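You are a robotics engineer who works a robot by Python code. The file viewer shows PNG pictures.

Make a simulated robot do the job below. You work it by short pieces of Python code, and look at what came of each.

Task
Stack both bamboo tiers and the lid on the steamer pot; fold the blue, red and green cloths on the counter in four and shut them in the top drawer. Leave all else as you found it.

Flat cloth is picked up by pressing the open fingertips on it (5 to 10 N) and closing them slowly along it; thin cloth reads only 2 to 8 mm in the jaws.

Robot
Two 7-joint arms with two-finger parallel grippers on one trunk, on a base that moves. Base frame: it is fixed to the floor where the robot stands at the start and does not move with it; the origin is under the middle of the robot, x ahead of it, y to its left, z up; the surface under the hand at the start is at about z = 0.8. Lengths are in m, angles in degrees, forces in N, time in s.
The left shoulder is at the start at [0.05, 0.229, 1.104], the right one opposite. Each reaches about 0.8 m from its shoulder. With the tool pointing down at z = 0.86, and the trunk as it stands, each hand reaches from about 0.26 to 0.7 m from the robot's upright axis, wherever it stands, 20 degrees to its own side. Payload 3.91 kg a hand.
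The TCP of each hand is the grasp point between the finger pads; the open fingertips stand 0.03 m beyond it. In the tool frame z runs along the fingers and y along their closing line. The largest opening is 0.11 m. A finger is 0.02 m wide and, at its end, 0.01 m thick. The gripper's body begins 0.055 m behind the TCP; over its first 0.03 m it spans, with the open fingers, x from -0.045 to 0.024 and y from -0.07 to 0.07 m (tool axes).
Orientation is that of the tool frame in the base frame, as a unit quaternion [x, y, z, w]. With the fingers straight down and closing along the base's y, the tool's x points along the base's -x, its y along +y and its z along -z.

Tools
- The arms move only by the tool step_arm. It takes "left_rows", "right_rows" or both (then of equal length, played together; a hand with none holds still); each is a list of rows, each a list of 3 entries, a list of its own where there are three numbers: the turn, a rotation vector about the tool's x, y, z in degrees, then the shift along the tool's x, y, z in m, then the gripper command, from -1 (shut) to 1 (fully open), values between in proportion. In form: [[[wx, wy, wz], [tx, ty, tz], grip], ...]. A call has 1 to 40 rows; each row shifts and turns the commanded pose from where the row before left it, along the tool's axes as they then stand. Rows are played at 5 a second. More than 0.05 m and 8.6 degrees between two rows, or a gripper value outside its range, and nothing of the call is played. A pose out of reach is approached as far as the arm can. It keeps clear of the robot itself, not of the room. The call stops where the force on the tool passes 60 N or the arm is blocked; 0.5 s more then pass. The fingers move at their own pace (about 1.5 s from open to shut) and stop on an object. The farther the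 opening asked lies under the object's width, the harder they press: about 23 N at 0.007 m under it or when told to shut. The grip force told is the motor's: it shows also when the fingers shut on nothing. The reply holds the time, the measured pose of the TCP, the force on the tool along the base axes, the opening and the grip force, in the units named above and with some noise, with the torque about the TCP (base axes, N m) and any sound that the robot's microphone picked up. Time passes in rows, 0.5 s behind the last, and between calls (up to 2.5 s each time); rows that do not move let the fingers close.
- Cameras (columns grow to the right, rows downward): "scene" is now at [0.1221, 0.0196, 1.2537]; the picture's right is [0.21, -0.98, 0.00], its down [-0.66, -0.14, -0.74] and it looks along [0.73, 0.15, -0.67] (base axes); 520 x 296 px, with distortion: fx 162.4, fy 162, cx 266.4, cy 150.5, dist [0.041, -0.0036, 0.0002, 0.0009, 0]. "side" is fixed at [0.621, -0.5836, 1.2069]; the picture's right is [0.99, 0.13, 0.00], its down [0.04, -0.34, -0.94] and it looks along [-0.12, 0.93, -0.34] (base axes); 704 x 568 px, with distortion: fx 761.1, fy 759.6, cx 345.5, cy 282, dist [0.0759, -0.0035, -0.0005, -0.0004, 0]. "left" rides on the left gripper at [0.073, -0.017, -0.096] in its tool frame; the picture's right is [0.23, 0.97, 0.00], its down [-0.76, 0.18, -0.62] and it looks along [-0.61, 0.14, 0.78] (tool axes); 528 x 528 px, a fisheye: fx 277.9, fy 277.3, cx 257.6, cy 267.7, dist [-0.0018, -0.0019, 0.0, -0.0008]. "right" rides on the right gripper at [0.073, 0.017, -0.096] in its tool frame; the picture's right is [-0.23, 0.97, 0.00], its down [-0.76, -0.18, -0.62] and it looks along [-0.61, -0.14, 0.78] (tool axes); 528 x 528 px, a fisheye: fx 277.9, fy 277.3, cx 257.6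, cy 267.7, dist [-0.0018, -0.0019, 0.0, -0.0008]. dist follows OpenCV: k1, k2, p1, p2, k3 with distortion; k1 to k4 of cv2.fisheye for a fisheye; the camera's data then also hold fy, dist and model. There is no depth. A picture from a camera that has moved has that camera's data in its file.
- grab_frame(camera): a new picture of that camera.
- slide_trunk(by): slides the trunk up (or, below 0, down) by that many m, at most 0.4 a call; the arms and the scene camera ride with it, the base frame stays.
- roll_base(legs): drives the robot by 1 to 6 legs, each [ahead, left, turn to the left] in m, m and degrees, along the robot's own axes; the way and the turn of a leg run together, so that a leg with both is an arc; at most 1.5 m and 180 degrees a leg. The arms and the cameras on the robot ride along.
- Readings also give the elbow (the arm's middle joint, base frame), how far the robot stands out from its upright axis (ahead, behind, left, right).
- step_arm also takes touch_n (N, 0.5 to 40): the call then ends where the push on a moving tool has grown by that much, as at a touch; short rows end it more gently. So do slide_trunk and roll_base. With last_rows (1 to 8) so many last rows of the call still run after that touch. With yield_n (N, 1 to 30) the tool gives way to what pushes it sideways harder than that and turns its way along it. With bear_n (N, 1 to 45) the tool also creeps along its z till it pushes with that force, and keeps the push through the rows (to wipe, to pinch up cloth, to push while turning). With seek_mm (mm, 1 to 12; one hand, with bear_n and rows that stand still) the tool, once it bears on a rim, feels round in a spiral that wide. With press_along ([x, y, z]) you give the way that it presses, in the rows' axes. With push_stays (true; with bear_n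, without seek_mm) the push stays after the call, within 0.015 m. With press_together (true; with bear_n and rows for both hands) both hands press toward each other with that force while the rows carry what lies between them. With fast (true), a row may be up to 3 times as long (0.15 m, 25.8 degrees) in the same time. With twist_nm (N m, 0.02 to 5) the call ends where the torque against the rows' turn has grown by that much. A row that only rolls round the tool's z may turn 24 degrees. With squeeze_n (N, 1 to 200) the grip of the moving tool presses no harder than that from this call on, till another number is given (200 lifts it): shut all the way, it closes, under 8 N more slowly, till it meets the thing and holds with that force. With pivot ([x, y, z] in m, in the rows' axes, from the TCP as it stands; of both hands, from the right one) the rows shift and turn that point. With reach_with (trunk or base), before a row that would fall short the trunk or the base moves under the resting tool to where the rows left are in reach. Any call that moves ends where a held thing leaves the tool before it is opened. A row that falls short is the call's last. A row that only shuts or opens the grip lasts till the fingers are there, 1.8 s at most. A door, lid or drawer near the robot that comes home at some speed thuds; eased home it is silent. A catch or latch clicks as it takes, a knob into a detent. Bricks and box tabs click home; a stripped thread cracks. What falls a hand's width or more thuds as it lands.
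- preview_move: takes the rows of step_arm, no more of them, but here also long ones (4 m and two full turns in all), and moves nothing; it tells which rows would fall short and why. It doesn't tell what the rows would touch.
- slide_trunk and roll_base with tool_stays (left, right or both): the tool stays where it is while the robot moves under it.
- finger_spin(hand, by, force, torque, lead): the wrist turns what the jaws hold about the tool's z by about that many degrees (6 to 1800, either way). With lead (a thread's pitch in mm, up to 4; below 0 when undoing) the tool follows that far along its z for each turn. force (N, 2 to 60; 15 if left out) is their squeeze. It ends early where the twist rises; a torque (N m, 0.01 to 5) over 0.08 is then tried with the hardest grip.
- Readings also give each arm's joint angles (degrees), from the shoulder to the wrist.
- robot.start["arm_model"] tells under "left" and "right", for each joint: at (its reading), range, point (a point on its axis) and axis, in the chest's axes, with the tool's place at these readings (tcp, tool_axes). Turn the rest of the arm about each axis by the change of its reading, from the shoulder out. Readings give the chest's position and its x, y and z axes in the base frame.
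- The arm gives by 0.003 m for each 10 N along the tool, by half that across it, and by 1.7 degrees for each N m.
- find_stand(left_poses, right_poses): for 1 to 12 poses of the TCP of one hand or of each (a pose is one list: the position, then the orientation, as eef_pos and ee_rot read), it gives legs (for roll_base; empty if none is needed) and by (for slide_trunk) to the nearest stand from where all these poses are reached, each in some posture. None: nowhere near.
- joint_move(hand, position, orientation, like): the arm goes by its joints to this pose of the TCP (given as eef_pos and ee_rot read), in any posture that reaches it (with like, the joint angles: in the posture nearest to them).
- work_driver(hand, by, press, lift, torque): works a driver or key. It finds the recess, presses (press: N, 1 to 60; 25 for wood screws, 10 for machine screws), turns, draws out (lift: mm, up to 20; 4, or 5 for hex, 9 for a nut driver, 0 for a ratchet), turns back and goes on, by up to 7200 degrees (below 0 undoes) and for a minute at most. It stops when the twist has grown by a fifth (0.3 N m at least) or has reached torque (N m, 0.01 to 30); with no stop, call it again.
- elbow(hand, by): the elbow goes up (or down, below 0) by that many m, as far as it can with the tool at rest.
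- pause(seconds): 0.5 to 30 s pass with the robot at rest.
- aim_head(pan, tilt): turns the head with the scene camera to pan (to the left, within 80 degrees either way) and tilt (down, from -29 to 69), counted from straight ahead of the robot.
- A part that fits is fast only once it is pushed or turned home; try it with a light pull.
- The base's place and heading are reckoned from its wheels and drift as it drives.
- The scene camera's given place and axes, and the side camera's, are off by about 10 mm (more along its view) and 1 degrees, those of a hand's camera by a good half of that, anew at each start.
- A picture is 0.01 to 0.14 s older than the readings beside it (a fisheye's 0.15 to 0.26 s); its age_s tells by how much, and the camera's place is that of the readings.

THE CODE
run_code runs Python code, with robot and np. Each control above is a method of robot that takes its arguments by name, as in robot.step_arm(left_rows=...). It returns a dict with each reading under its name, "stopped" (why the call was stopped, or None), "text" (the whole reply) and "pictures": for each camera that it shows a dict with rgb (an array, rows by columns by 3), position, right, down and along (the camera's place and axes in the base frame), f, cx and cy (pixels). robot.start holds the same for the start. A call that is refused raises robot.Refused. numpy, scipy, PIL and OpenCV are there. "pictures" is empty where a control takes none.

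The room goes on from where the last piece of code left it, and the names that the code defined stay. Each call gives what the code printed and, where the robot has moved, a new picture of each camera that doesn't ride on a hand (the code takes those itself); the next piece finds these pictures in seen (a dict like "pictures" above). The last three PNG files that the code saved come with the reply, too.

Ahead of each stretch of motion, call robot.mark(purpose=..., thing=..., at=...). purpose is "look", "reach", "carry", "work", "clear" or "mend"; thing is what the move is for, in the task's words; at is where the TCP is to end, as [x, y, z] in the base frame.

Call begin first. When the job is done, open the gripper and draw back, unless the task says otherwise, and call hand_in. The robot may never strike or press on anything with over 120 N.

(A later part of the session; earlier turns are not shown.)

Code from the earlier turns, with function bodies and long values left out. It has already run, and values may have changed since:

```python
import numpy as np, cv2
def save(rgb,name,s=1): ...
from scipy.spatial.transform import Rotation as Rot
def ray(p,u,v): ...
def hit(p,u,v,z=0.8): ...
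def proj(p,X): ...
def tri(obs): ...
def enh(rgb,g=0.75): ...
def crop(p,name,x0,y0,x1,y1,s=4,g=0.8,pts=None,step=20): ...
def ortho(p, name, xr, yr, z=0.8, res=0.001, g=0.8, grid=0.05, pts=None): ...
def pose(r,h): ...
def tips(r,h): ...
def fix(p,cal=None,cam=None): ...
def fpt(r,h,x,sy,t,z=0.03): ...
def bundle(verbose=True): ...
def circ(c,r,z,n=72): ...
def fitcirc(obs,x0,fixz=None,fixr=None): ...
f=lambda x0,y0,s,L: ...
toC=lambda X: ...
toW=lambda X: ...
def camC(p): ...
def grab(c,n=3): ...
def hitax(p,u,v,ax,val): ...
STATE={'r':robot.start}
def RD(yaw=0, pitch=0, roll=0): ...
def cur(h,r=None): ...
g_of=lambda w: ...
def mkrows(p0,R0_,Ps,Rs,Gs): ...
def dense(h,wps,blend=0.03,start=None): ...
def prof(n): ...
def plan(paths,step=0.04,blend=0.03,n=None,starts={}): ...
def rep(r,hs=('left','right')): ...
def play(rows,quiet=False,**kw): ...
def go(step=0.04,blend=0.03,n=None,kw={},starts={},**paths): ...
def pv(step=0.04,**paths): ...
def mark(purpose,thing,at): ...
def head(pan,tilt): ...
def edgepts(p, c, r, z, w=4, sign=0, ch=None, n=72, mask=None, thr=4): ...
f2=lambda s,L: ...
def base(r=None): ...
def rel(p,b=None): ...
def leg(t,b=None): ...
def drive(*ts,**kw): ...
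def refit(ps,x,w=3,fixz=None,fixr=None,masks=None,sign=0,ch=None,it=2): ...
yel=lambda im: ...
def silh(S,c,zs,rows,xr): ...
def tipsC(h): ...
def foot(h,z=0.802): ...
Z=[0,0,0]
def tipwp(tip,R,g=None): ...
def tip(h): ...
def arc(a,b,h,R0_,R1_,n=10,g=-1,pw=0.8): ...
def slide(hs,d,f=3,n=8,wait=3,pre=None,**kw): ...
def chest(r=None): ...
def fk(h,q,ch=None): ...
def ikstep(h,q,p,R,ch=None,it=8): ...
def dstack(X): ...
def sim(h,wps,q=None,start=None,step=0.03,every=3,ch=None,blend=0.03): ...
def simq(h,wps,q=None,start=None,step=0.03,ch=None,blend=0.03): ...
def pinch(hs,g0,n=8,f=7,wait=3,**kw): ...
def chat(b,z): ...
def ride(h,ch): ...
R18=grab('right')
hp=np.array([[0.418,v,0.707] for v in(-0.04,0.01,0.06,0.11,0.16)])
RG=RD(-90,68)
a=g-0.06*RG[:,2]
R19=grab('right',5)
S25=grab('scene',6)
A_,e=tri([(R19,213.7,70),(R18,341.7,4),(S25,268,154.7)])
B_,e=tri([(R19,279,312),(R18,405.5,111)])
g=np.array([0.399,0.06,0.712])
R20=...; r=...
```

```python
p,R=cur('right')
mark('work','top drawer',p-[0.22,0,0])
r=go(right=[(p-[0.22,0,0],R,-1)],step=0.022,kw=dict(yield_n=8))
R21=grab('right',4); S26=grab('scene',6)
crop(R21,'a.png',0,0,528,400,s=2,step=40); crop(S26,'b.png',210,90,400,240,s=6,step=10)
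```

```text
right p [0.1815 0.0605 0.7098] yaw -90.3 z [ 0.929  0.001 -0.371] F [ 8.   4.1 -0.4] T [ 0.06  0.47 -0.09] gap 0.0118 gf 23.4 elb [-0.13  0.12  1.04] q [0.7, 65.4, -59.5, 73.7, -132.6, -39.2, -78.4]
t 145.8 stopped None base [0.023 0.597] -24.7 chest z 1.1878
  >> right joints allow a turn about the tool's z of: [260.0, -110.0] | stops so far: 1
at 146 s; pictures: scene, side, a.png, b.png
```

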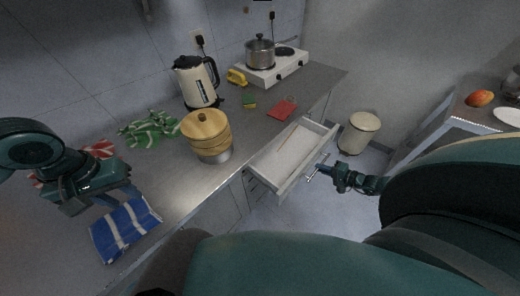

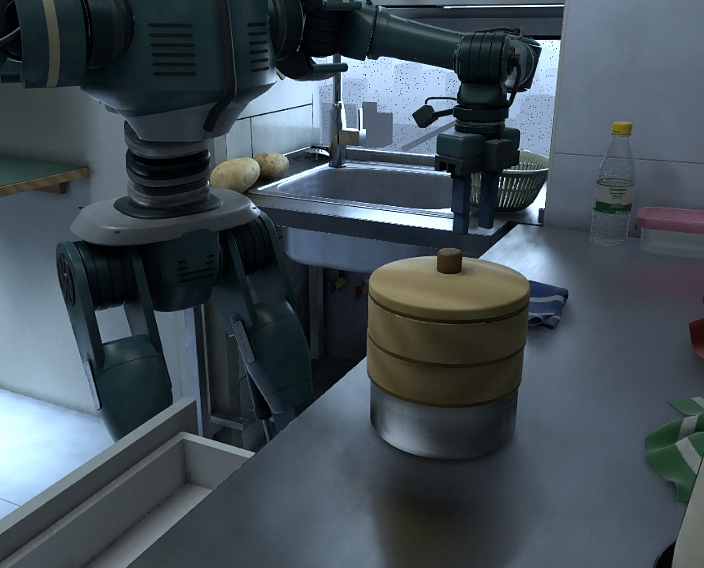

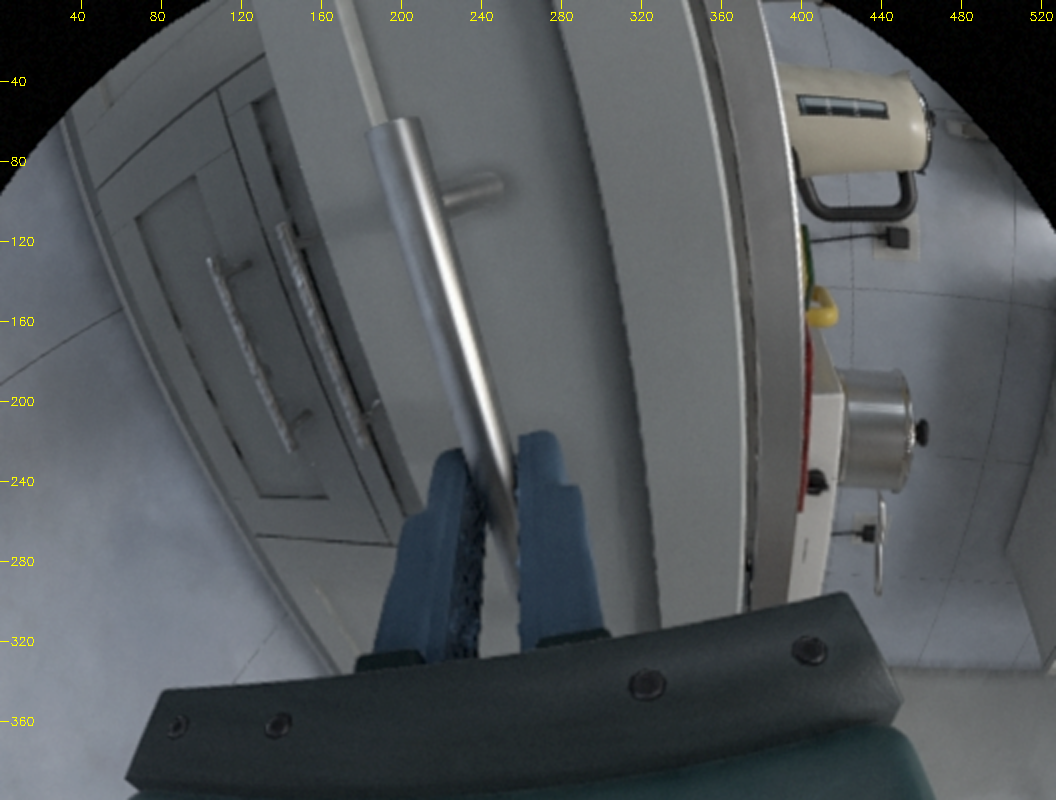

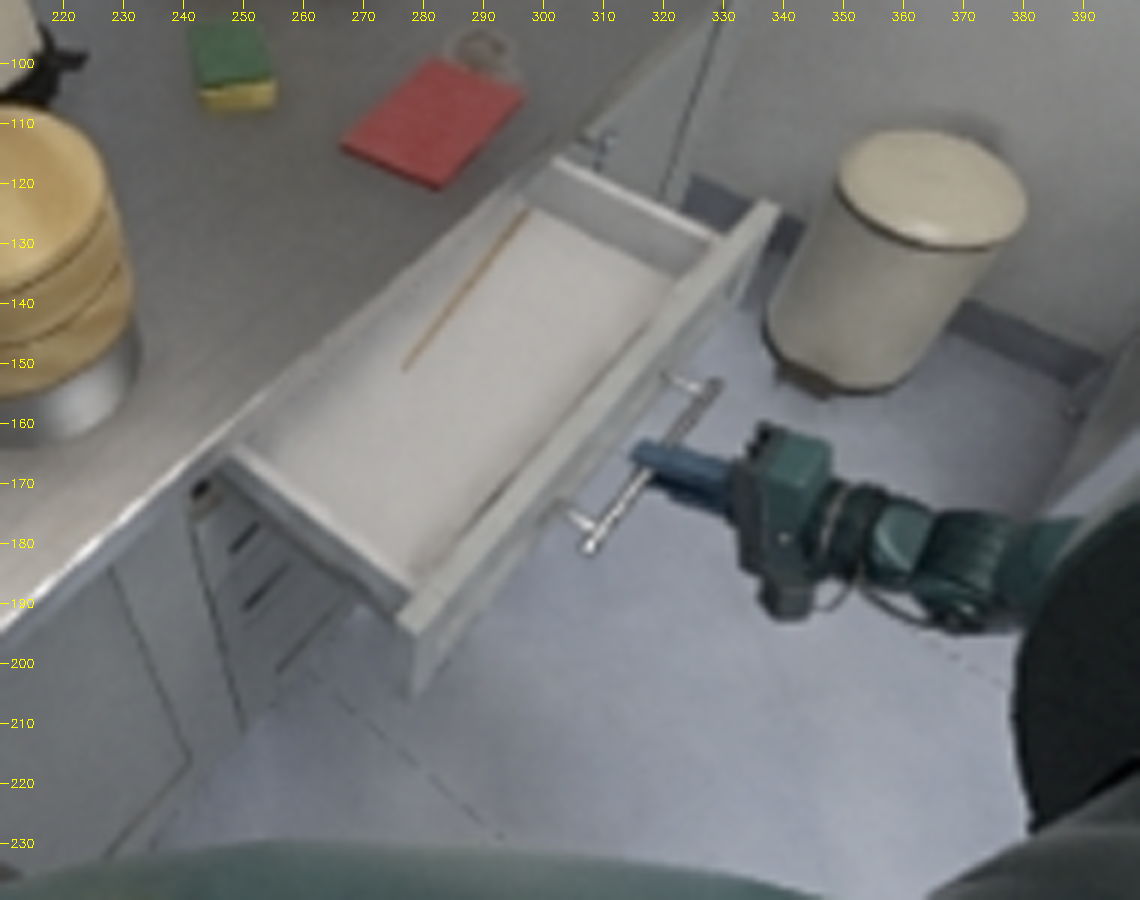

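```python
p,R=cur('right')
pv(right=[(p-[0.14,0,0],R,-1)])
mark('work','top drawer',p-[0.14,0,0])
r=go(right=[(p-[0.14,0.001,0],R,-1)],step=0.012,kw=dict(yield_n=8,touch_n=12))
S27=grab('scene',10); D14=grab('side')
crop(S27,'a.png',230,100,400,250,s=7,step=10); crop(D14,'b.png',0,360,300,568,s=4)
```

```text
5 rows: every row is in reach
right p [0.0421 0.0613 0.7094] yaw -90.1 z [ 0.93   0.006 -0.368] F [ 7.5  6.9 -1.1] T [-0.06  0.35  0.16] gap 0.0118 gf 23.1 elb [-0.17  0.12  1.07] q [-15.5, 71.2, -61.7, 69.7, -128.0, -60.3, -81.0]
t 151.8 stopped None base [0.023 0.597] -24.7 chest z 1.1878
  >> right joints allow a turn about the tool's z of: [250.0, -90.0] | stops so far: 1
at 152 s; pictures: scene, side, a.png, b.png
```

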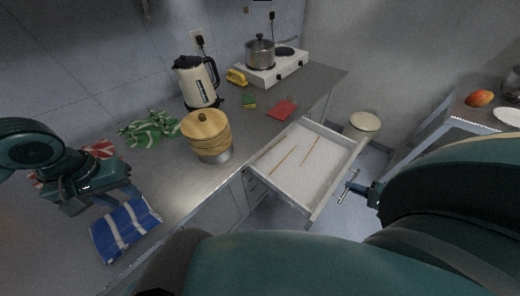

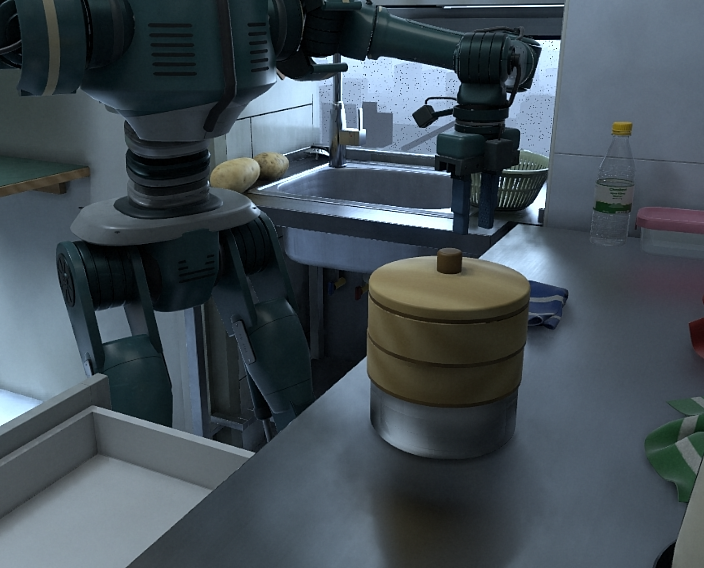

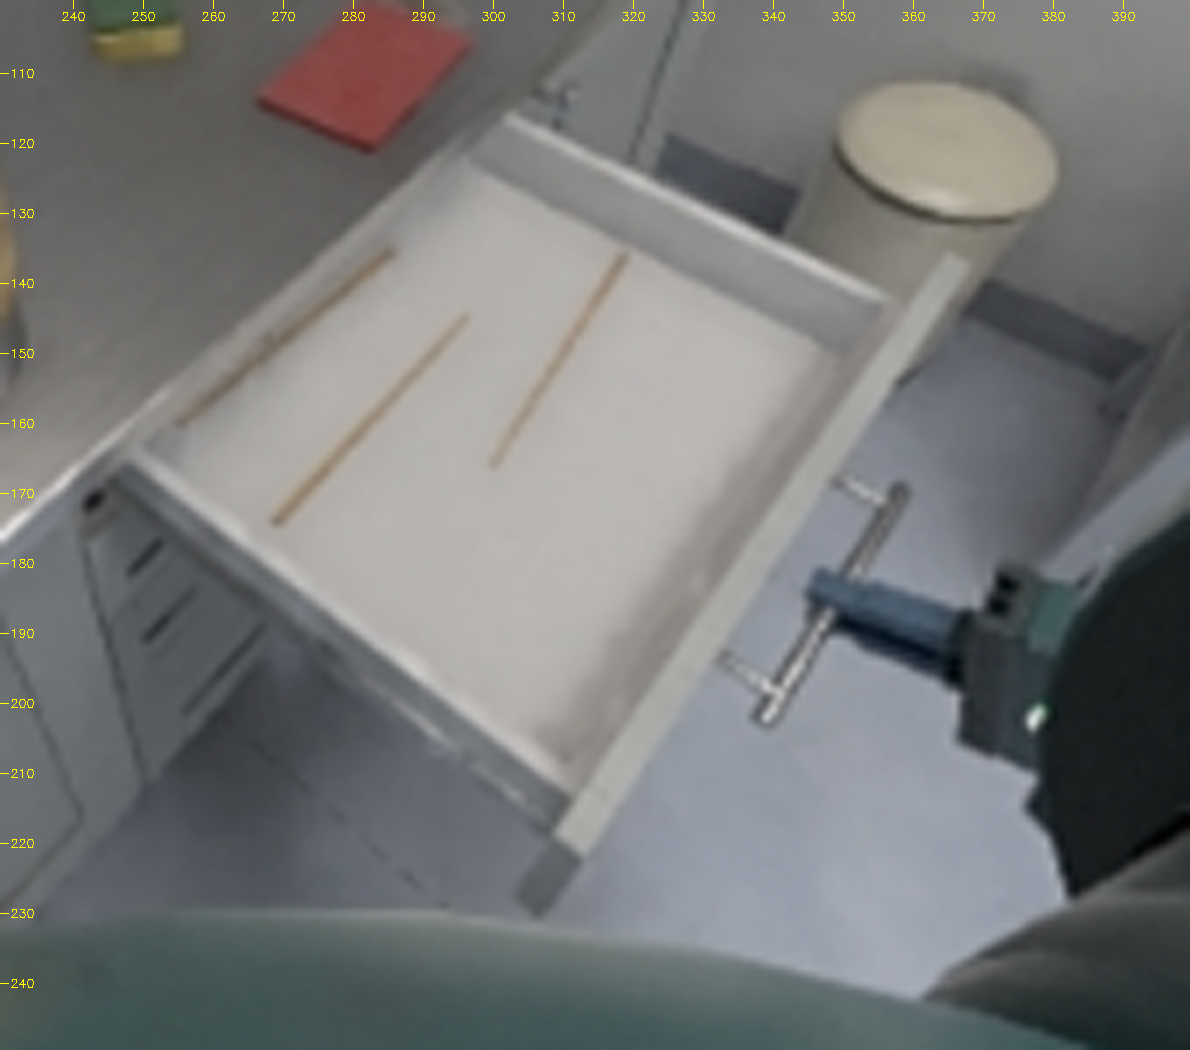

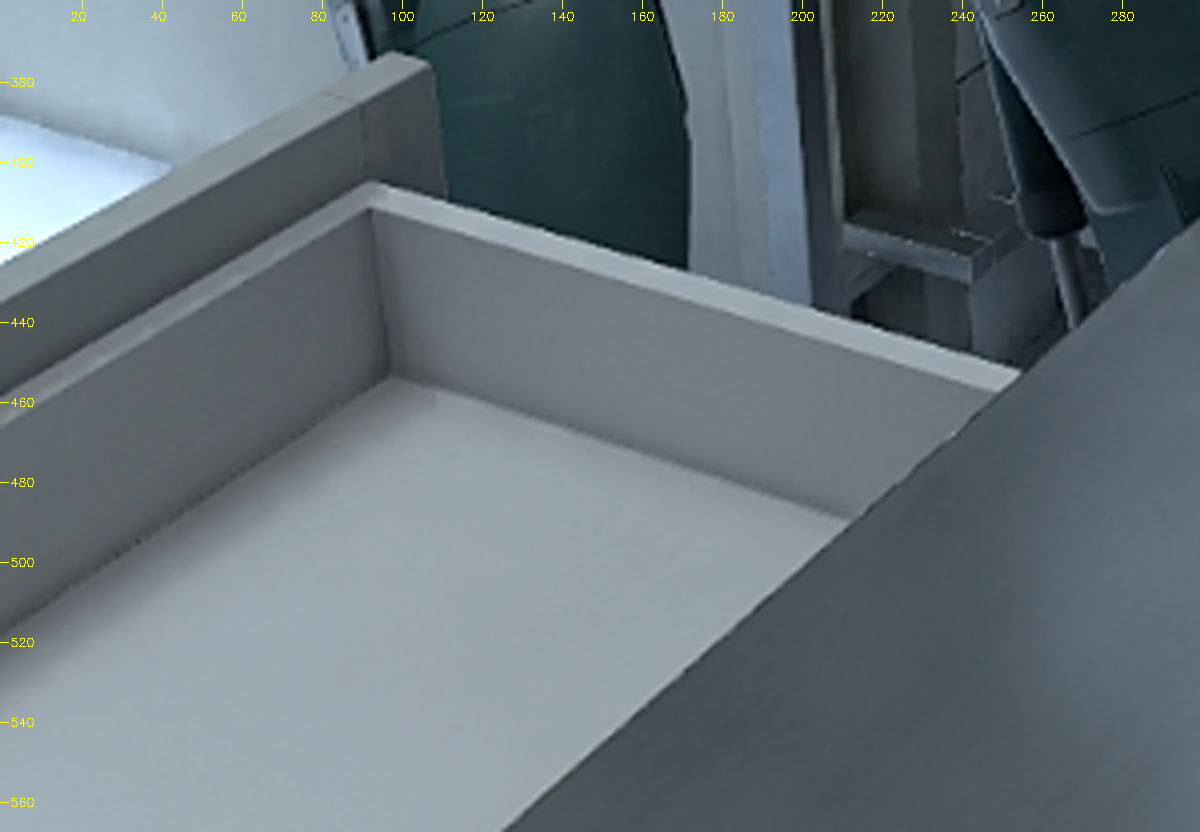

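```python
Dp=dict(D14); Dp['position']=D14['position']+np.array([-0.1394,0,0])
print('top corner',tri([(D14,92.5,411.3),(Dp,183.5,437)]),tri([(D14,92.5,411.3),(S27,311.3,211.5)]))
tc=tri([(D14,92.5,411.3),(S27,311.3,211.5)])[0]
print('floor corner',tri([(D14,97.5,453),(Dp,187,482)]),hitax(D14,97.5,453,0,tc[0]),hitax(D14,97.5,453,1,tc[1]))
print('front top',tri([(D14,107,376),(S27,308.7,218.5)]))
ortho(S27,'a.png',(0.03,0.50),(-0.22,0.32),z=0.668,res=0.0006,grid=0.05)
ortho(S27,'b.png',(0.03,0.50),(-0.22,0.32),z=0.73,res=0.0006,grid=0.05)
```

```text
top corner (array([0.12400637, 0.27644142, 0.73401726]), [array([ 0.1, -0.4]), array([-0.1,  0.4])]) (array([0.12158777, 0.27305327, 0.73513716]), [array([-3.5, -0.4]), array([-1.2,  0.1])])
floor corner (array([0.12768859, 0.27276239, 0.67686944]), [array([-0.1,  0.1]), array([ 0.1, -0.1])]) [0.12158777 0.27848661 0.67205991] [0.12748985 0.27305327 0.67683054]
front top (array([0.11538851, 0.31018387, 0.76523198]), [array([-2.4, -0.2]), array([-0.9,  0. ])])
at 152 s; pictures: a.png, b.png
```

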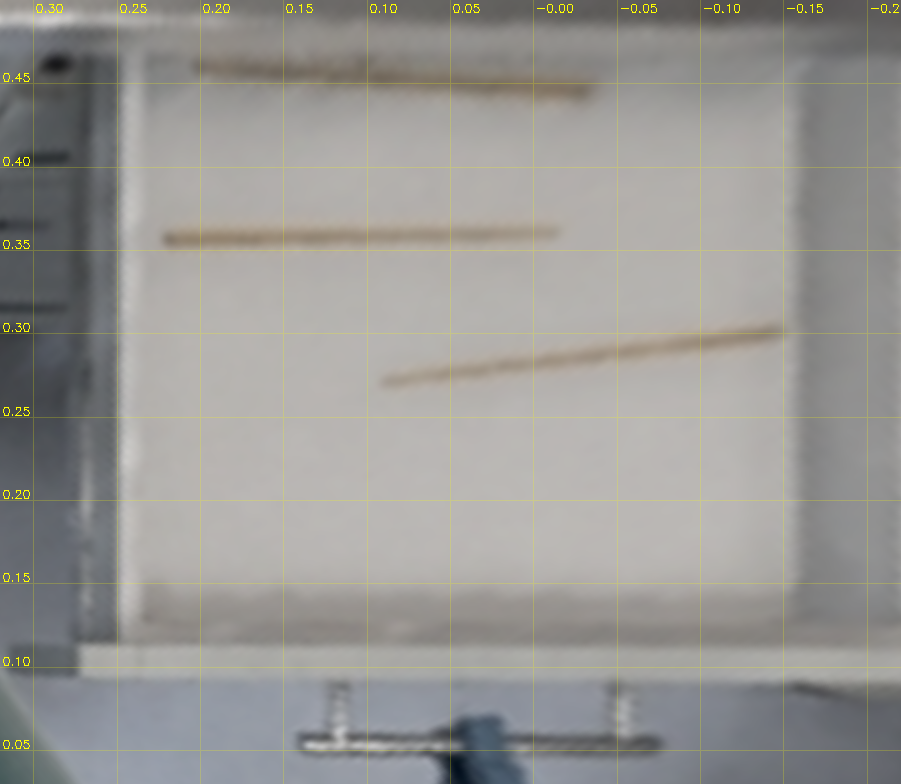

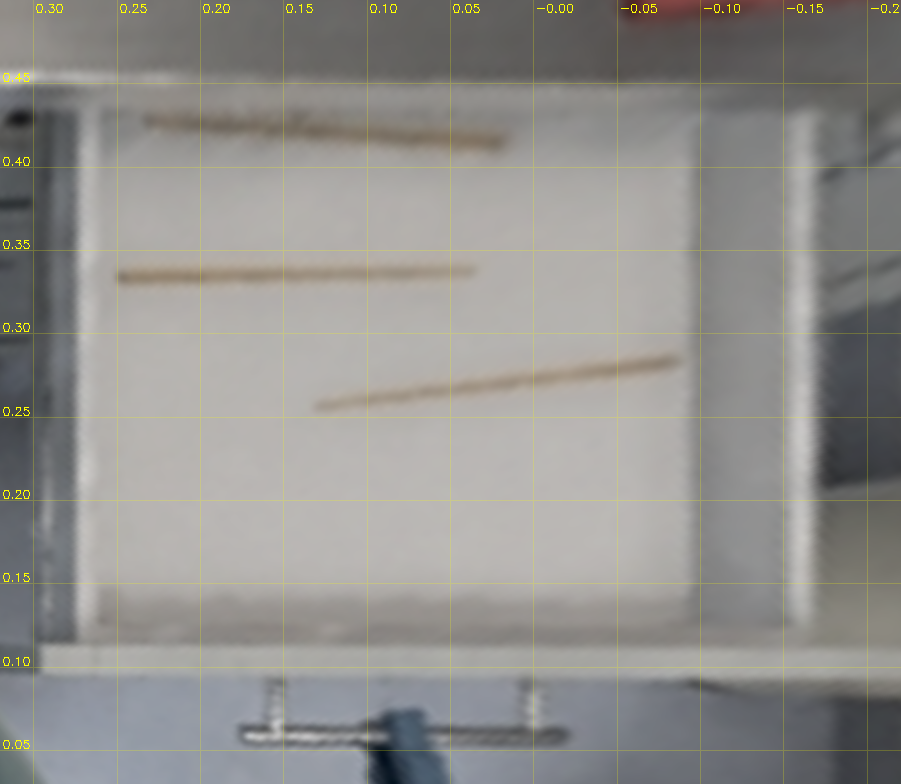

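```python
qpark=np.array([80.0,86.5,-71.7,112.4,-87.6,97.7,-64.5])
for b in[(0.09,0.625,0),(0.023,0.597,-24.7)]:
  ch=chat(b,1.187); x,Q,_,_=fk('right',qpark,ch)
  for yaw in(0,-180):
    for uu in(0.2,0.25,0.29):
      o=[]
      for vv in(0.19,0.056,-0.078):
        mid=RD(-90+b[2]+(yaw+90-b[2])/2)
        Qs,e,m,dq,_=simq('right',[([(uu+x[0])/2,(vv+x[1])/2,0.97],mid),([uu,vv,0.88],RD(yaw)),([uu,vv,0.71],RD(yaw))],qpark,(x,Q),ch=ch)
        o.append('e%.3f m%d(j%d) dq%d q6=%d'%(e,m.min(),m.argmin()+1,dq,Qs[-1,5]))
      print(b,yaw,uu,' | '.join(o))
```

```text
(0.09, 0.625, 0) 0 0.2 e0.000 m1(j3) dq11 q6=27 | e0.024 m2(j7) dq15 q6=8 | e0.068 m0(j3) dq9 q6=15
(0.09, 0.625, 0) 0 0.25 e0.000 m7(j4) dq6 q6=30 | e0.025 m6(j7) dq33 q6=19 | e0.249 m3(j7) dq8 q6=72
(0.09, 0.625, 0) 0 0.29 e0.000 m11(j4) dq5 q6=34 | e0.018 m1(j7) dq33 q6=27 | e0.226 m4(j7) dq9 q6=74
(0.09, 0.625, 0) -180 0.2 e0.000 m0(j3) dq15 q6=27 | e0.000 m0(j3) dq8 q6=20 | e0.000 m5(j3) dq30 q6=30
(0.09, 0.625, 0) -180 0.25 e0.000 m7(j4) dq6 q6=30 | e0.000 m12(j3) dq6 q6=23 | e0.000 m2(j3) dq18 q6=33
(0.09, 0.625, 0) -180 0.29 e0.000 m11(j4) dq5 q6=33 | e0.000 m17(j6) dq5 q6=27 | e0.000 m17(j6) dq12 q6=37
(0.023, 0.597, -24.7) 0 0.2 e0.000 m17(j6) dq4 q6=56 | e0.013 m1(j7) dq15 q6=50 | e0.204 m3(j7) dq6 q6=84
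(0.023, 0.597, -24.7) 0 0.25 e0.000 m17(j6) dq4 q6=59 | e0.014 m2(j7) dq15 q6=53 | e0.213 m3(j7) dq6 q6=86
(0.023, 0.597, -24.7) 0 0.29 e0.000 m16(j7) dq4 q6=61 | e0.021 m1(j7) dq5 q6=60 | e0.202 m4(j7) dq6 q6=84
(0.023, 0.597, -24.7) -180 0.2 e0.000 m17(j6) dq7 q6=57 | e0.000 m17(j6) dq5 q6=51 | e0.000 m17(j6) dq5 q6=55
(0.023, 0.597, -24.7) -180 0.25 e0.000 m17(j6) dq7 q6=60 | e0.000 m17(j6) dq5 q6=56 | e0.000 m17(j6) dq7 q6=60
(0.023, 0.597, -24.7) -180 0.29 e0.000 m17(j6) dq7 q6=62 | e0.000 m17(j6) dq5 q6=59 | e0.008 m2(j4) dq19 q6=61
at 152 s; pictures: none, as the robot has not moved
```

```python
p,R=cur('right')
mark('work','top drawer',[0.129,0.0605,0.7097])
r=go(right=[([0.129,0.060,0.7097],R,-1)],step=0.02,kw=dict(yield_n=8))
p,R=cur('right')
wp=[(p-0.045*R[:,2],R,None),([0.13,0.07,0.87],RD(-90,35),None),([0.24,0.10,1.05],RD(-150),1)]
sim('right',wp,blend=0.015); pv(right=wp);
```

```text
right p [0.1242 0.0604 0.7097] yaw -89.6 z [ 0.927  0.014 -0.375] F [-0.4  7.6  0.9] T [ 0.14  0.43 -0.06] gap 0.0118 gf 23.1 elb [-0.15  0.11  1.06] q [-6.1, 69.0, -60.1, 73.4, -131.2, -47.3, -79.2]
t 153.6 stopped None base [0.023 0.597] -24.7 chest z 1.1876
  >> right joints allow a turn about the tool's z of: [250.0, -110.0] | stops so far: 1
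3 [0.086 0.061 0.737] elb [-0.16  0.1   1.1 ] q [ -13   78  -60   81 -125  -50  -83] err 0.000 arm-stack 0.563 hand-stack 0.439
6 [0.109 0.065 0.805] elb [-0.14  0.08  1.21] q [ -13   98  -57  105 -109  -28  -90] err 0.000 arm-stack 0.515 hand-stack 0.421
9 [0.131 0.07  0.871] elb [-0.12  0.09  1.29] q [ -9 113 -49 119 -98  -5 -88] err 0.000 arm-stack 0.462 hand-stack 0.383
12 [0.156 0.077 0.913] elb [-0.16  0.1   1.27] q [  16  109  -52  125 -105   24  -66] err 0.000 arm-stack 0.423 hand-stack 0.353
15 [0.181 0.084 0.954] elb [-0.16  0.09  1.25] q [ 18 103 -37 126 -99  50 -52] err 0.000 arm-stack 0.392 hand-stack 0.315
18 [0.207 0.091 0.995] elb [-0.13  0.08  1.16] q [ 21  83 -19 122 -99  86 -39] err 0.000 arm-stack 0.372 hand-stack 0.294
21 [0.232 0.098 1.036] elb [-0.05  0.07  1.1 ] q [  42   65  -23  113 -102  114  -25] err 0.000 arm-stack 0.363 hand-stack 0.287
23 [0.24 0.1  1.05] elb [-0.03  0.07  1.12] q [ 54  66 -35 110 -97 114 -19] err 0.000 arm-stack 0.363 hand-stack 0.285
right min arm-stack 0.363 hand-stack 0.285 max err 0.000
18 rows: every row is in reach
at 154 s; pictures: scene, side
```

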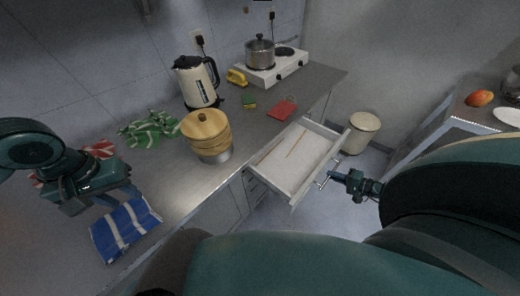

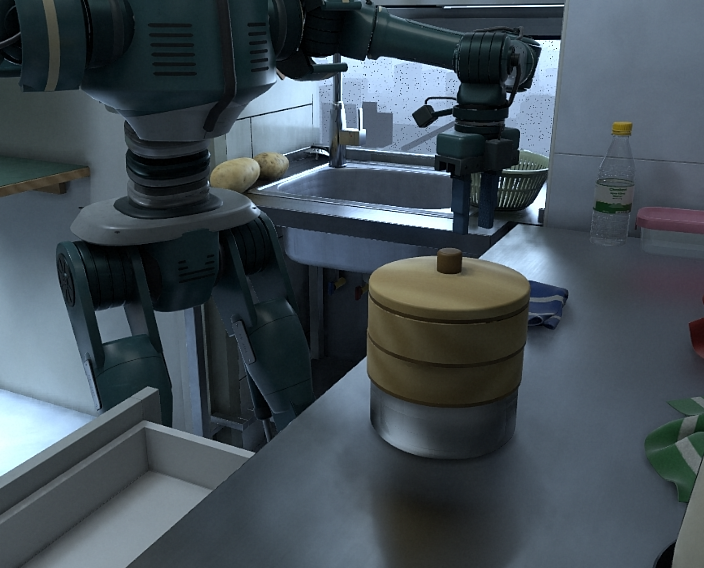

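```python
for a1,p1,a2,p2 in[([0.11,0.06,0.82],60,[0.27,0.06,0.88],25),([0.10,0.06,0.82],55,[0.22,0.03,0.87],15),([0.10,0.05,0.82],45,[0.2,0.0,0.86],0),([0.13,0.06,0.84],65,[0.30,0.06,0.90],35),([0.10,0.09,0.82],45,[0.2,0.14,0.86],0)]:
    wp=[(p-0.04*R[:,2],R,None),(a1,RD(-90,p1),None),(a2,RD(-100,p2),None),([0.28,0.12,1.02],RD(-150),1)]
    Qs,e,m,dq,s=simq('right',wp,blend=0.02); print(e.round(3),m.astype(int),round(dq),Qs[-1].round(),fk('right',Qs[-1])[2][3].round(2))
```

```text
0.0 [51 47 86 32 32  2 82] 21 [  55.   58.  -41.  107. -103.  112.  -16.] [0.   0.07 1.1 ]
0.112 [14  0 86 19  2 64 83] 33 [ -22.  147.  -28.  124. -161.  -12.   45.] [0.   0.16 1.42]
0.172 [ 9  1 86  5 32 64 86] 21 [  -7.  145.  -44.  138. -129.   -0.  -11.] [-0.07  0.18  1.43]
0.0 [51 48 86 32 32  1 83] 19 [  53.   57.  -38.  107. -104.  114.  -17.] [0.01 0.08 1.09]
0.024 [15  0 86 20 32 64 27] 48 [-33. 147.   7. 107. -44.  49. -35.] [0.05 0.15 1.4 ]
at 154 s; pictures: none, as the robot has not moved
```

```python
mark('clear','top drawer',[0.25,0.12,1.06])
play({'right':[[Z,Z,g_of(0.03)]]},quiet=True)
p,R=cur('right')
wp=[(p-0.04*R[:,2],R,None),([0.11,0.06,0.82],RD(-90,60),None),([0.26,0.06,0.88],RD(-100,25),g_of(0.06)),([0.25,0.12,1.06],RD(-160),1)]
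rr=pv(right=wp,step=0.034)
if 'every row' in rr['text']: r=go(right=wp,step=0.034,blend=0.02)
```

```text
23 rows: every row is in reach
right p [0.2522 0.1185 1.0613] yaw -159.8 z [ 0.001 -0.004 -1.   ] F [ 0.4 -0.3  0. ] T [0.02 0.05 0.01] gap 0.108 gf 0.1 elb [-0.02  0.06  1.13] q [61.9, 64.4, -43.1, 110.4, -94.4, 113.7, -4.7]
t 159.9 stopped None base [0.023 0.597] -24.7 chest z 1.1878
  >> right joints allow a turn about the tool's z of: [170.0, -160.0] | stops so far: 1
at 160 s; pictures: scene, side
```

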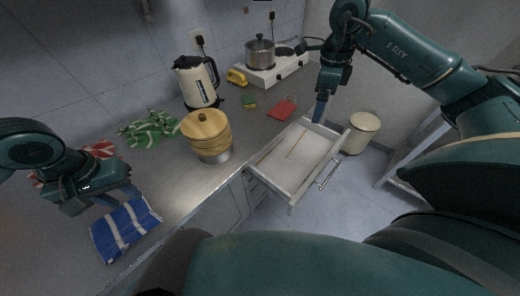

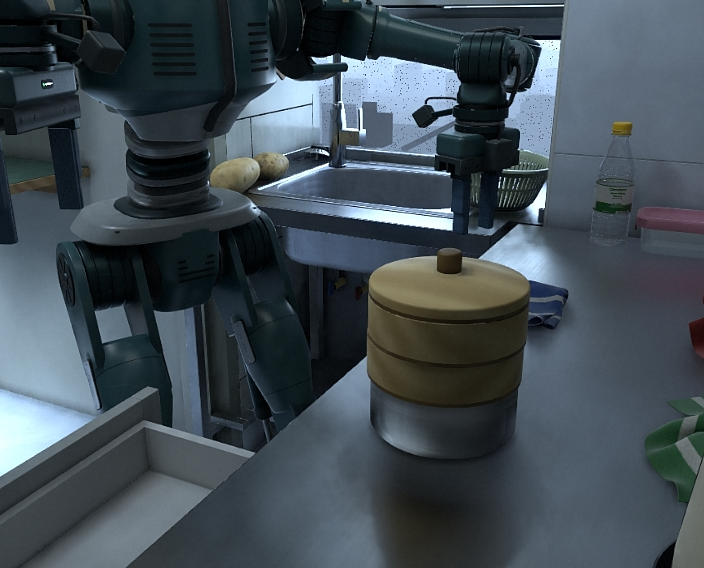

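```python
mark('reach','blue cloth',[0.5,0.27,1.06])
r=drive((0.088,0.612,0))
head(0,52)
wp=[([0.52,0.50,1.05],RD(-170),None),([0.528,0.685,0.95],RD(-180),None),([0.528,0.685,0.835],RD(-180),None)]
sim('right',wp,every=2);
```

```text
left p [0.5008 0.8314 0.9589] yaw 0.5 z [-0.004 -0.003 -1.   ] F [0.2 0.2 0. ] T [-0.02  0.02 -0.01] gap 0.0385 gf 0.1 elb [0.33 1.08 1.12] q [69.9, 52.5, -73.0, 114.1, 79.5, -95.5, 59.7]
right p [0.4983 0.275  1.0611] yaw -135.0 z [ 0.002 -0.003 -1.   ] F [0.3 0.2 0.2] T [-0.04  0.05  0.01] gap 0.108 gf 0.1 elb [0.27 0.11 1.13] q [61.8, 64.4, -43.0, 110.5, -94.5, 113.7, -4.8]
t 161.9 stopped None base [0.089 0.611] 0.4 chest z 1.1877
  >> stops so far: 1
2 [0.501 0.304 1.06 ] elb [0.29 0.12 1.13] q [ 64  61 -46 112 -95 114   5] err 0.000 arm-stack 0.200 hand-stack 0.061
4 [0.507 0.362 1.057] elb [0.33 0.15 1.12] q [ 68  52 -50 112 -95 115  23] err 0.000 arm-stack 0.179 hand-stack 0.056
6 [0.512 0.419 1.054] elb [0.37 0.19 1.12] q [ 71  43 -55 111 -96 115  40] err 0.000 arm-stack 0.154 hand-stack 0.065
8 [0.518 0.477 1.051] elb [0.4  0.23 1.12] q [ 73  33 -59 107 -98 115  55] err 0.000 arm-stack 0.120 hand-stack 0.092
10 [0.521 0.531 1.033] elb [0.42 0.27 1.11] q [  73   25  -62  103 -102  113   64] err 0.000 arm-stack 0.094 hand-stack 0.130
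12 [0.524 0.582 1.006] elb [0.43 0.31 1.1 ] q [  71   17  -66   98 -106  110   69] err 0.000 arm-stack 0.075 hand-stack 0.144
14 [0.526 0.633 0.978] elb [0.43 0.36 1.09] q [  70    9  -69   90 -110  107   72] err 0.000 arm-stack 0.065 hand-stack 0.170
16 [0.528 0.678 0.947] elb [0.43 0.4  1.08] q [  69    1  -72   81 -114  102   74] err 0.000 arm-stack 0.063 hand-stack 0.202
18 [0.528 0.685 0.893] elb [0.42 0.41 1.06] q [  64    0  -76   77 -118   97   72] err 0.000 arm-stack 0.051 hand-stack 0.205
20 [0.528 0.685 0.845] elb [0.41 0.41 1.04] q [  61    0  -79   73 -121   91   70] err 0.000 arm-stack 0.044 hand-stack 0.205
21 [0.528 0.685 0.835] elb [0.41 0.41 1.04] q [  60   -1  -80   72 -122   90   70] err 0.000 arm-stack 0.043 hand-stack 0.205
right min arm-stack 0.043 hand-stack 0.053 max err 0.000
at 163 s; pictures: scene, side
```

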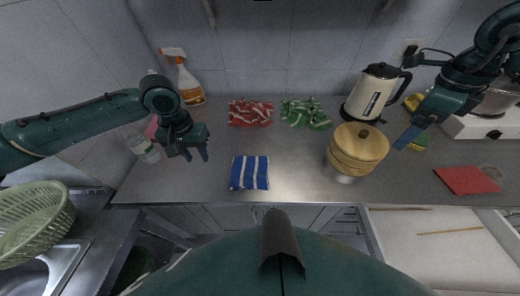

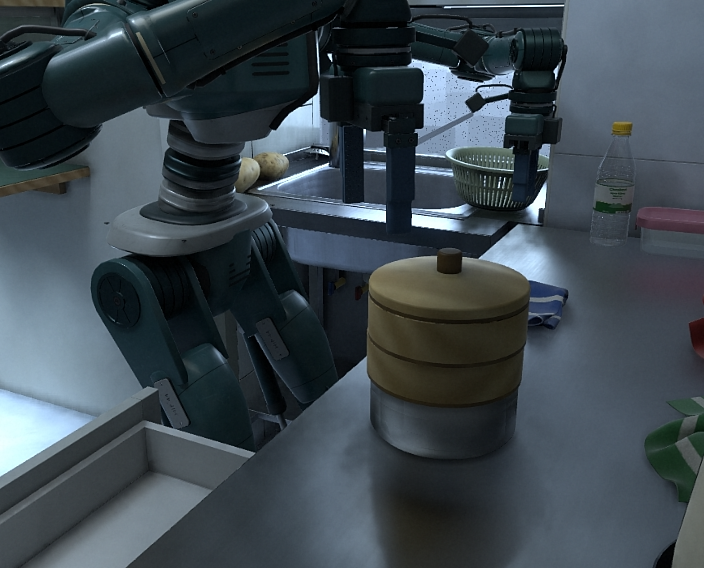

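```python
mark('reach','blue cloth',[0.528,0.685,0.87])
STATE['r']=r=robot.elbow(hand='right',by=0.06); rep(r,['right'])
wr=[([0.52,0.50,1.05],RD(-170),None),([0.528,0.68,0.95],RD(-180),None),([0.528,0.683,0.87],RD(-180),None)]
wl=[([0.58,0.87,0.96],RD(0,10),None),([0.68,0.87,0.94],RD(0,25),g_of(0.04))]
sim('right',wr,every=0); sim('left',wl,every=0)
rr=pv(right=wr,left=wl)
if 'every row' in rr['text']:
    r=go(right=wr,left=wl,step=0.036)
    R22=grab('right',6); L19=grab('left',6)
    ortho(R22,'a.png',(0.40,0.66),(0.55,0.85),z=0.807,res=0.0003,grid=0.02,g=0.6,pts=foot('right',0.807)); crop(L19,'b.png',0,0,528,400,s=2,step=40); crop(R22,'c.png',0,0,528,400,s=2,step=40)
```

```text
right p [0.4985 0.2751 1.061 ] yaw -134.9 z [ 0.005 -0.004 -1.   ] F [0.6 0.  0.1] T [-0.02  0.08  0.01] gap 0.108 gf 0.0 elb [0.26 0.1  1.19] q [87.3, 70.5, -75.3, 110.7, -86.9, 101.7, -4.7]
t 164.7 stopped None base [0.089 0.611] 0.4 chest z 1.1897
  >> stops so far: 1
right min arm-stack 0.081 hand-stack 0.053 max err 0.000
left min arm-stack 0.412 hand-stack 0.360 max err 0.000
15 rows: every row is in reach
right p [0.5284 0.6835 0.8696] yaw -179.9 z [-0.006 -0.001 -1.   ] F [ 0.3 -0.1  0.2] T [0.01 0.04 0.01] gap 0.108 gf 0.1 elb [0.44 0.4  1.1 ] q [74.8, 1.1, -93.9, 75.4, -103.5, 82.4, 75.8]
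left p [0.6799 0.8708 0.9404] yaw -0.1 z [ 0.422  0.    -0.906] F [-0.2  0.   0. ] T [-0.01 -0.03 -0.03] gap 0.0385 gf 0.0 elb [0.36 1.05 1.11] q [69.8, 44.9, -73.7, 87.5, 59.1, -72.3, 42.7]
t 168.4 stopped None base [0.089 0.611] 0.4 chest z 1.1871
  >> left joints allow a turn about the tool's z of: [220.0, -190.0] | right joints allow a turn about the tool's z of: [100.0, -250.0] | stops so far: 1
at 168 s; pictures: scene, side, a.png, b.png, c.png
```

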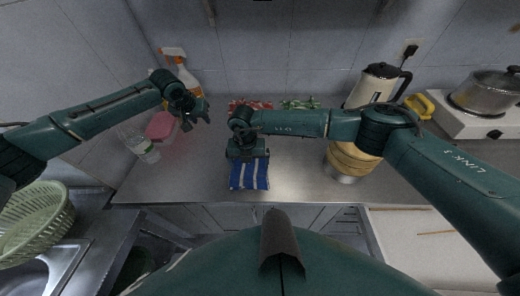

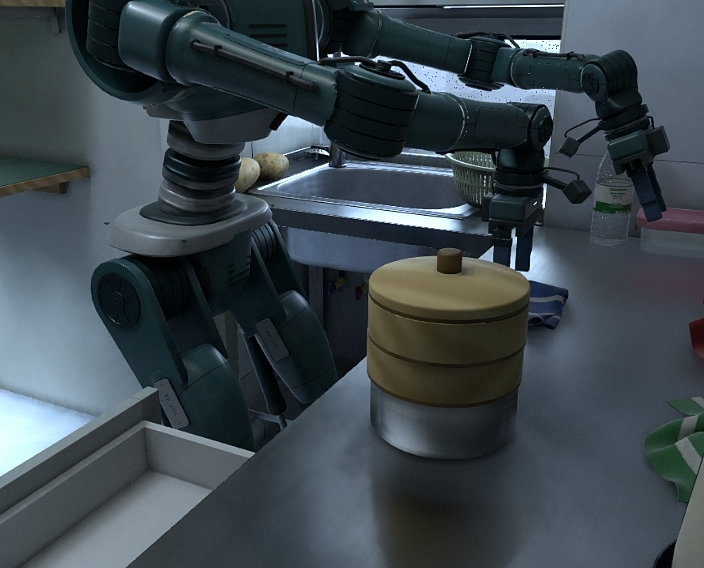

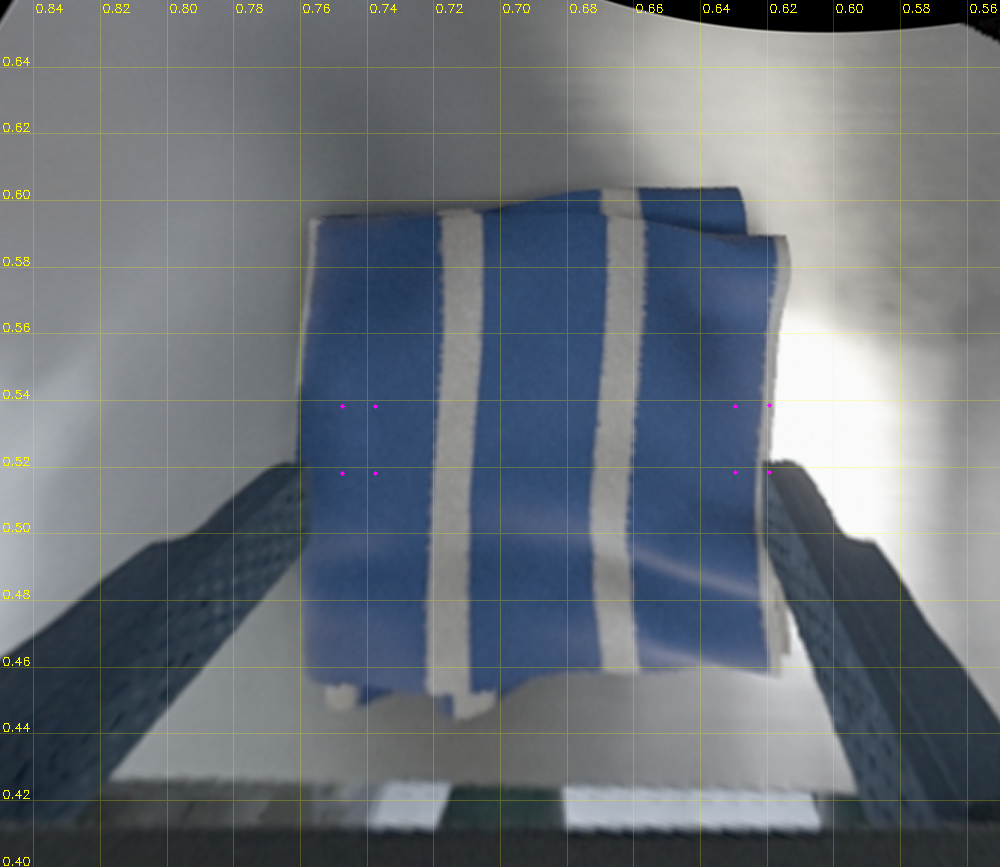

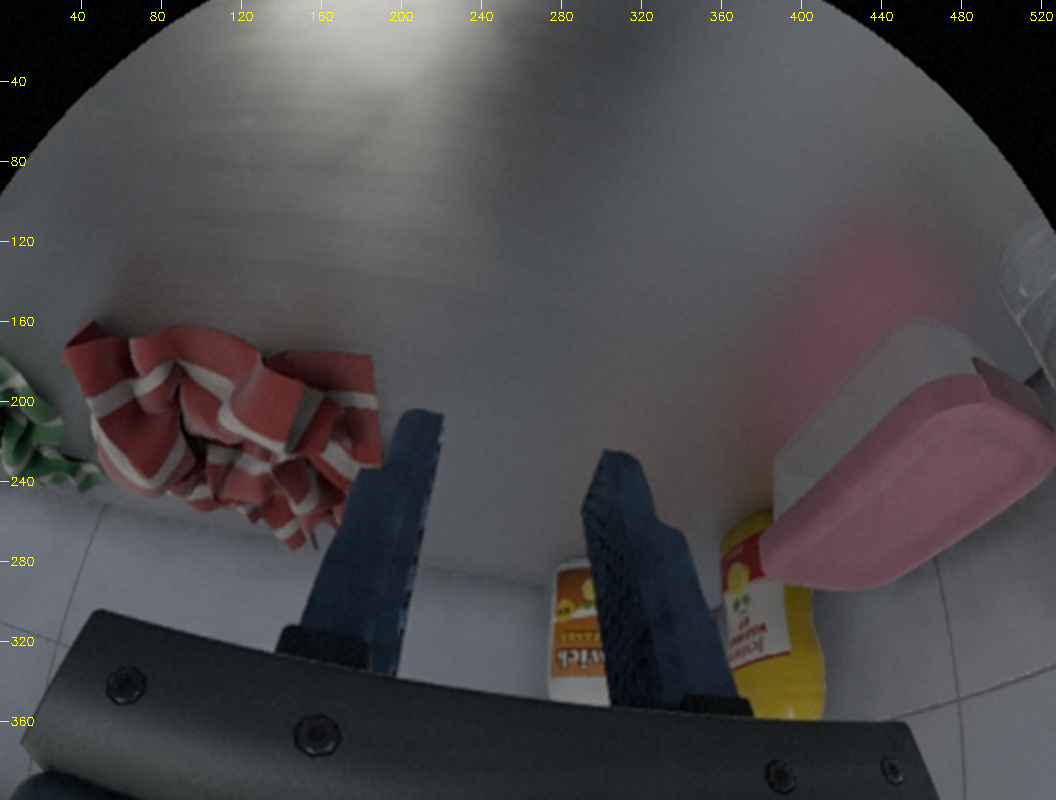

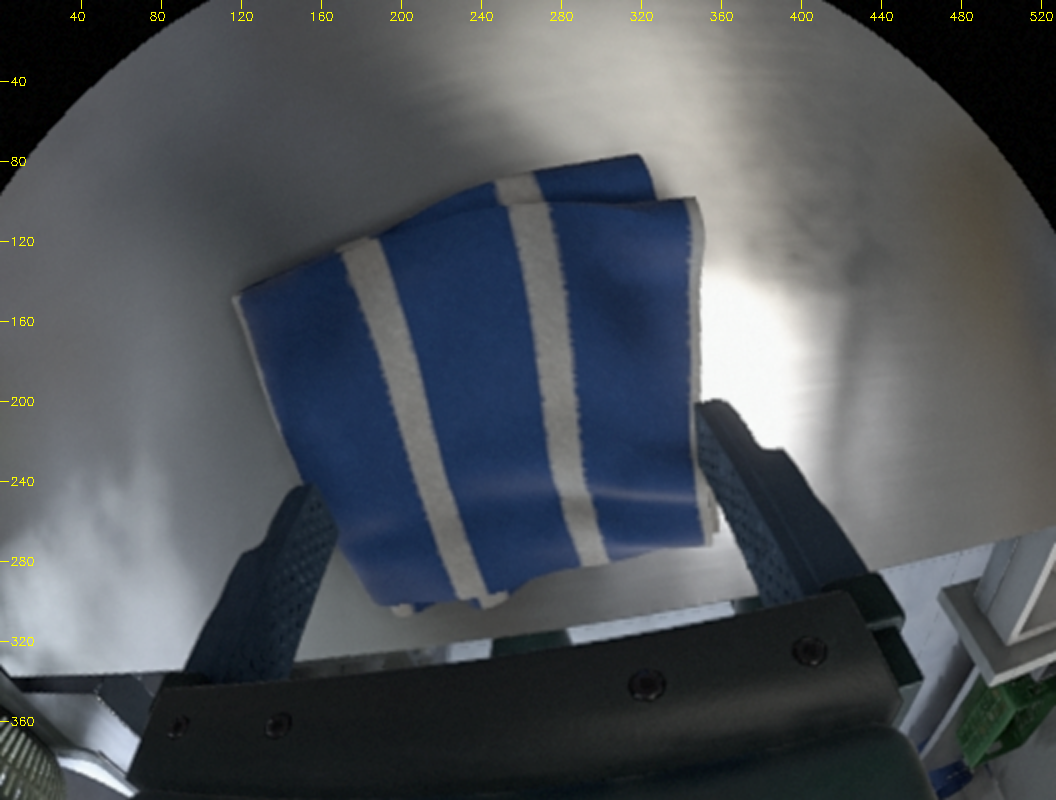

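```python
Rl=Rot.from_euler('z',-25,degrees=True).as_matrix()@RD(0,45)
t=np.array([0.445,0.80,0.848])
wl=[([0.52,0.86,0.92],Rot.from_euler('z',-15,degrees=True).as_matrix()@RD(0,35),None),(t,Rl,g_of(0.04))]
sim('left',wl,every=3); rr=pv(left=wl)
if 'every row' in rr['text']:
    mark('look','blue cloth',t)
    r=go(left=wl,step=0.035)
    L20=grab('left',10); c=proj(L20,[[0.48,0.68,0.805]])[0].astype(int); print(c,L20['position'])
    crop(L20,'a.png',0,0,528,400,s=2,step=40); crop(L20,'b.png',max(c[0]-100,0),c[1]-70,c[0]+130,c[1]+70,s=5,g=0.55)
```

```text
3 [0.624 0.867 0.933] elb [0.32 1.09 1.11] q [ 65  54 -74 104  55 -68  47] err 0.000 arm-stack 0.432 hand-stack 0.392
6 [0.541 0.861 0.922] elb [0.26 1.12 1.12] q [ 58  67 -76 124  46 -61  51] err 0.000 arm-stack 0.446 hand-stack 0.383
9 [0.48  0.828 0.882] elb [0.23 1.13 1.1 ] q [ 46  70 -81 133  22 -52  61] err 0.000 arm-stack 0.442 hand-stack 0.364
12 [0.445 0.8   0.848] elb [0.22 1.12 1.08] q [ 36  67 -84 134   1 -49  69] err 0.000 arm-stack 0.440 hand-stack 0.354
left min arm-stack 0.431 hand-stack 0.354 max err 0.000
10 rows: every row is in reach
left p [0.4446 0.799  0.8475] yaw -24.8 z [ 0.643 -0.298 -0.706] F [-0.2  0.2 -0.1] T [-0.02 -0.02 -0.04] gap 0.0385 gf 0.1 elb [0.22 1.12 1.08] q [35.7, 67.2, -83.2, 133.7, 0.7, -49.0, 68.8]
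t 171.1 stopped None base [0.089 0.611] 0.4 chest z 1.1874
  >> left joints allow a turn about the tool's z of: [280.0, -200.0] | stops so far: 1
[125 201] [0.33739622 0.83126283 0.86031369]
at 171 s; pictures: scene, side, a.png, b.png
```

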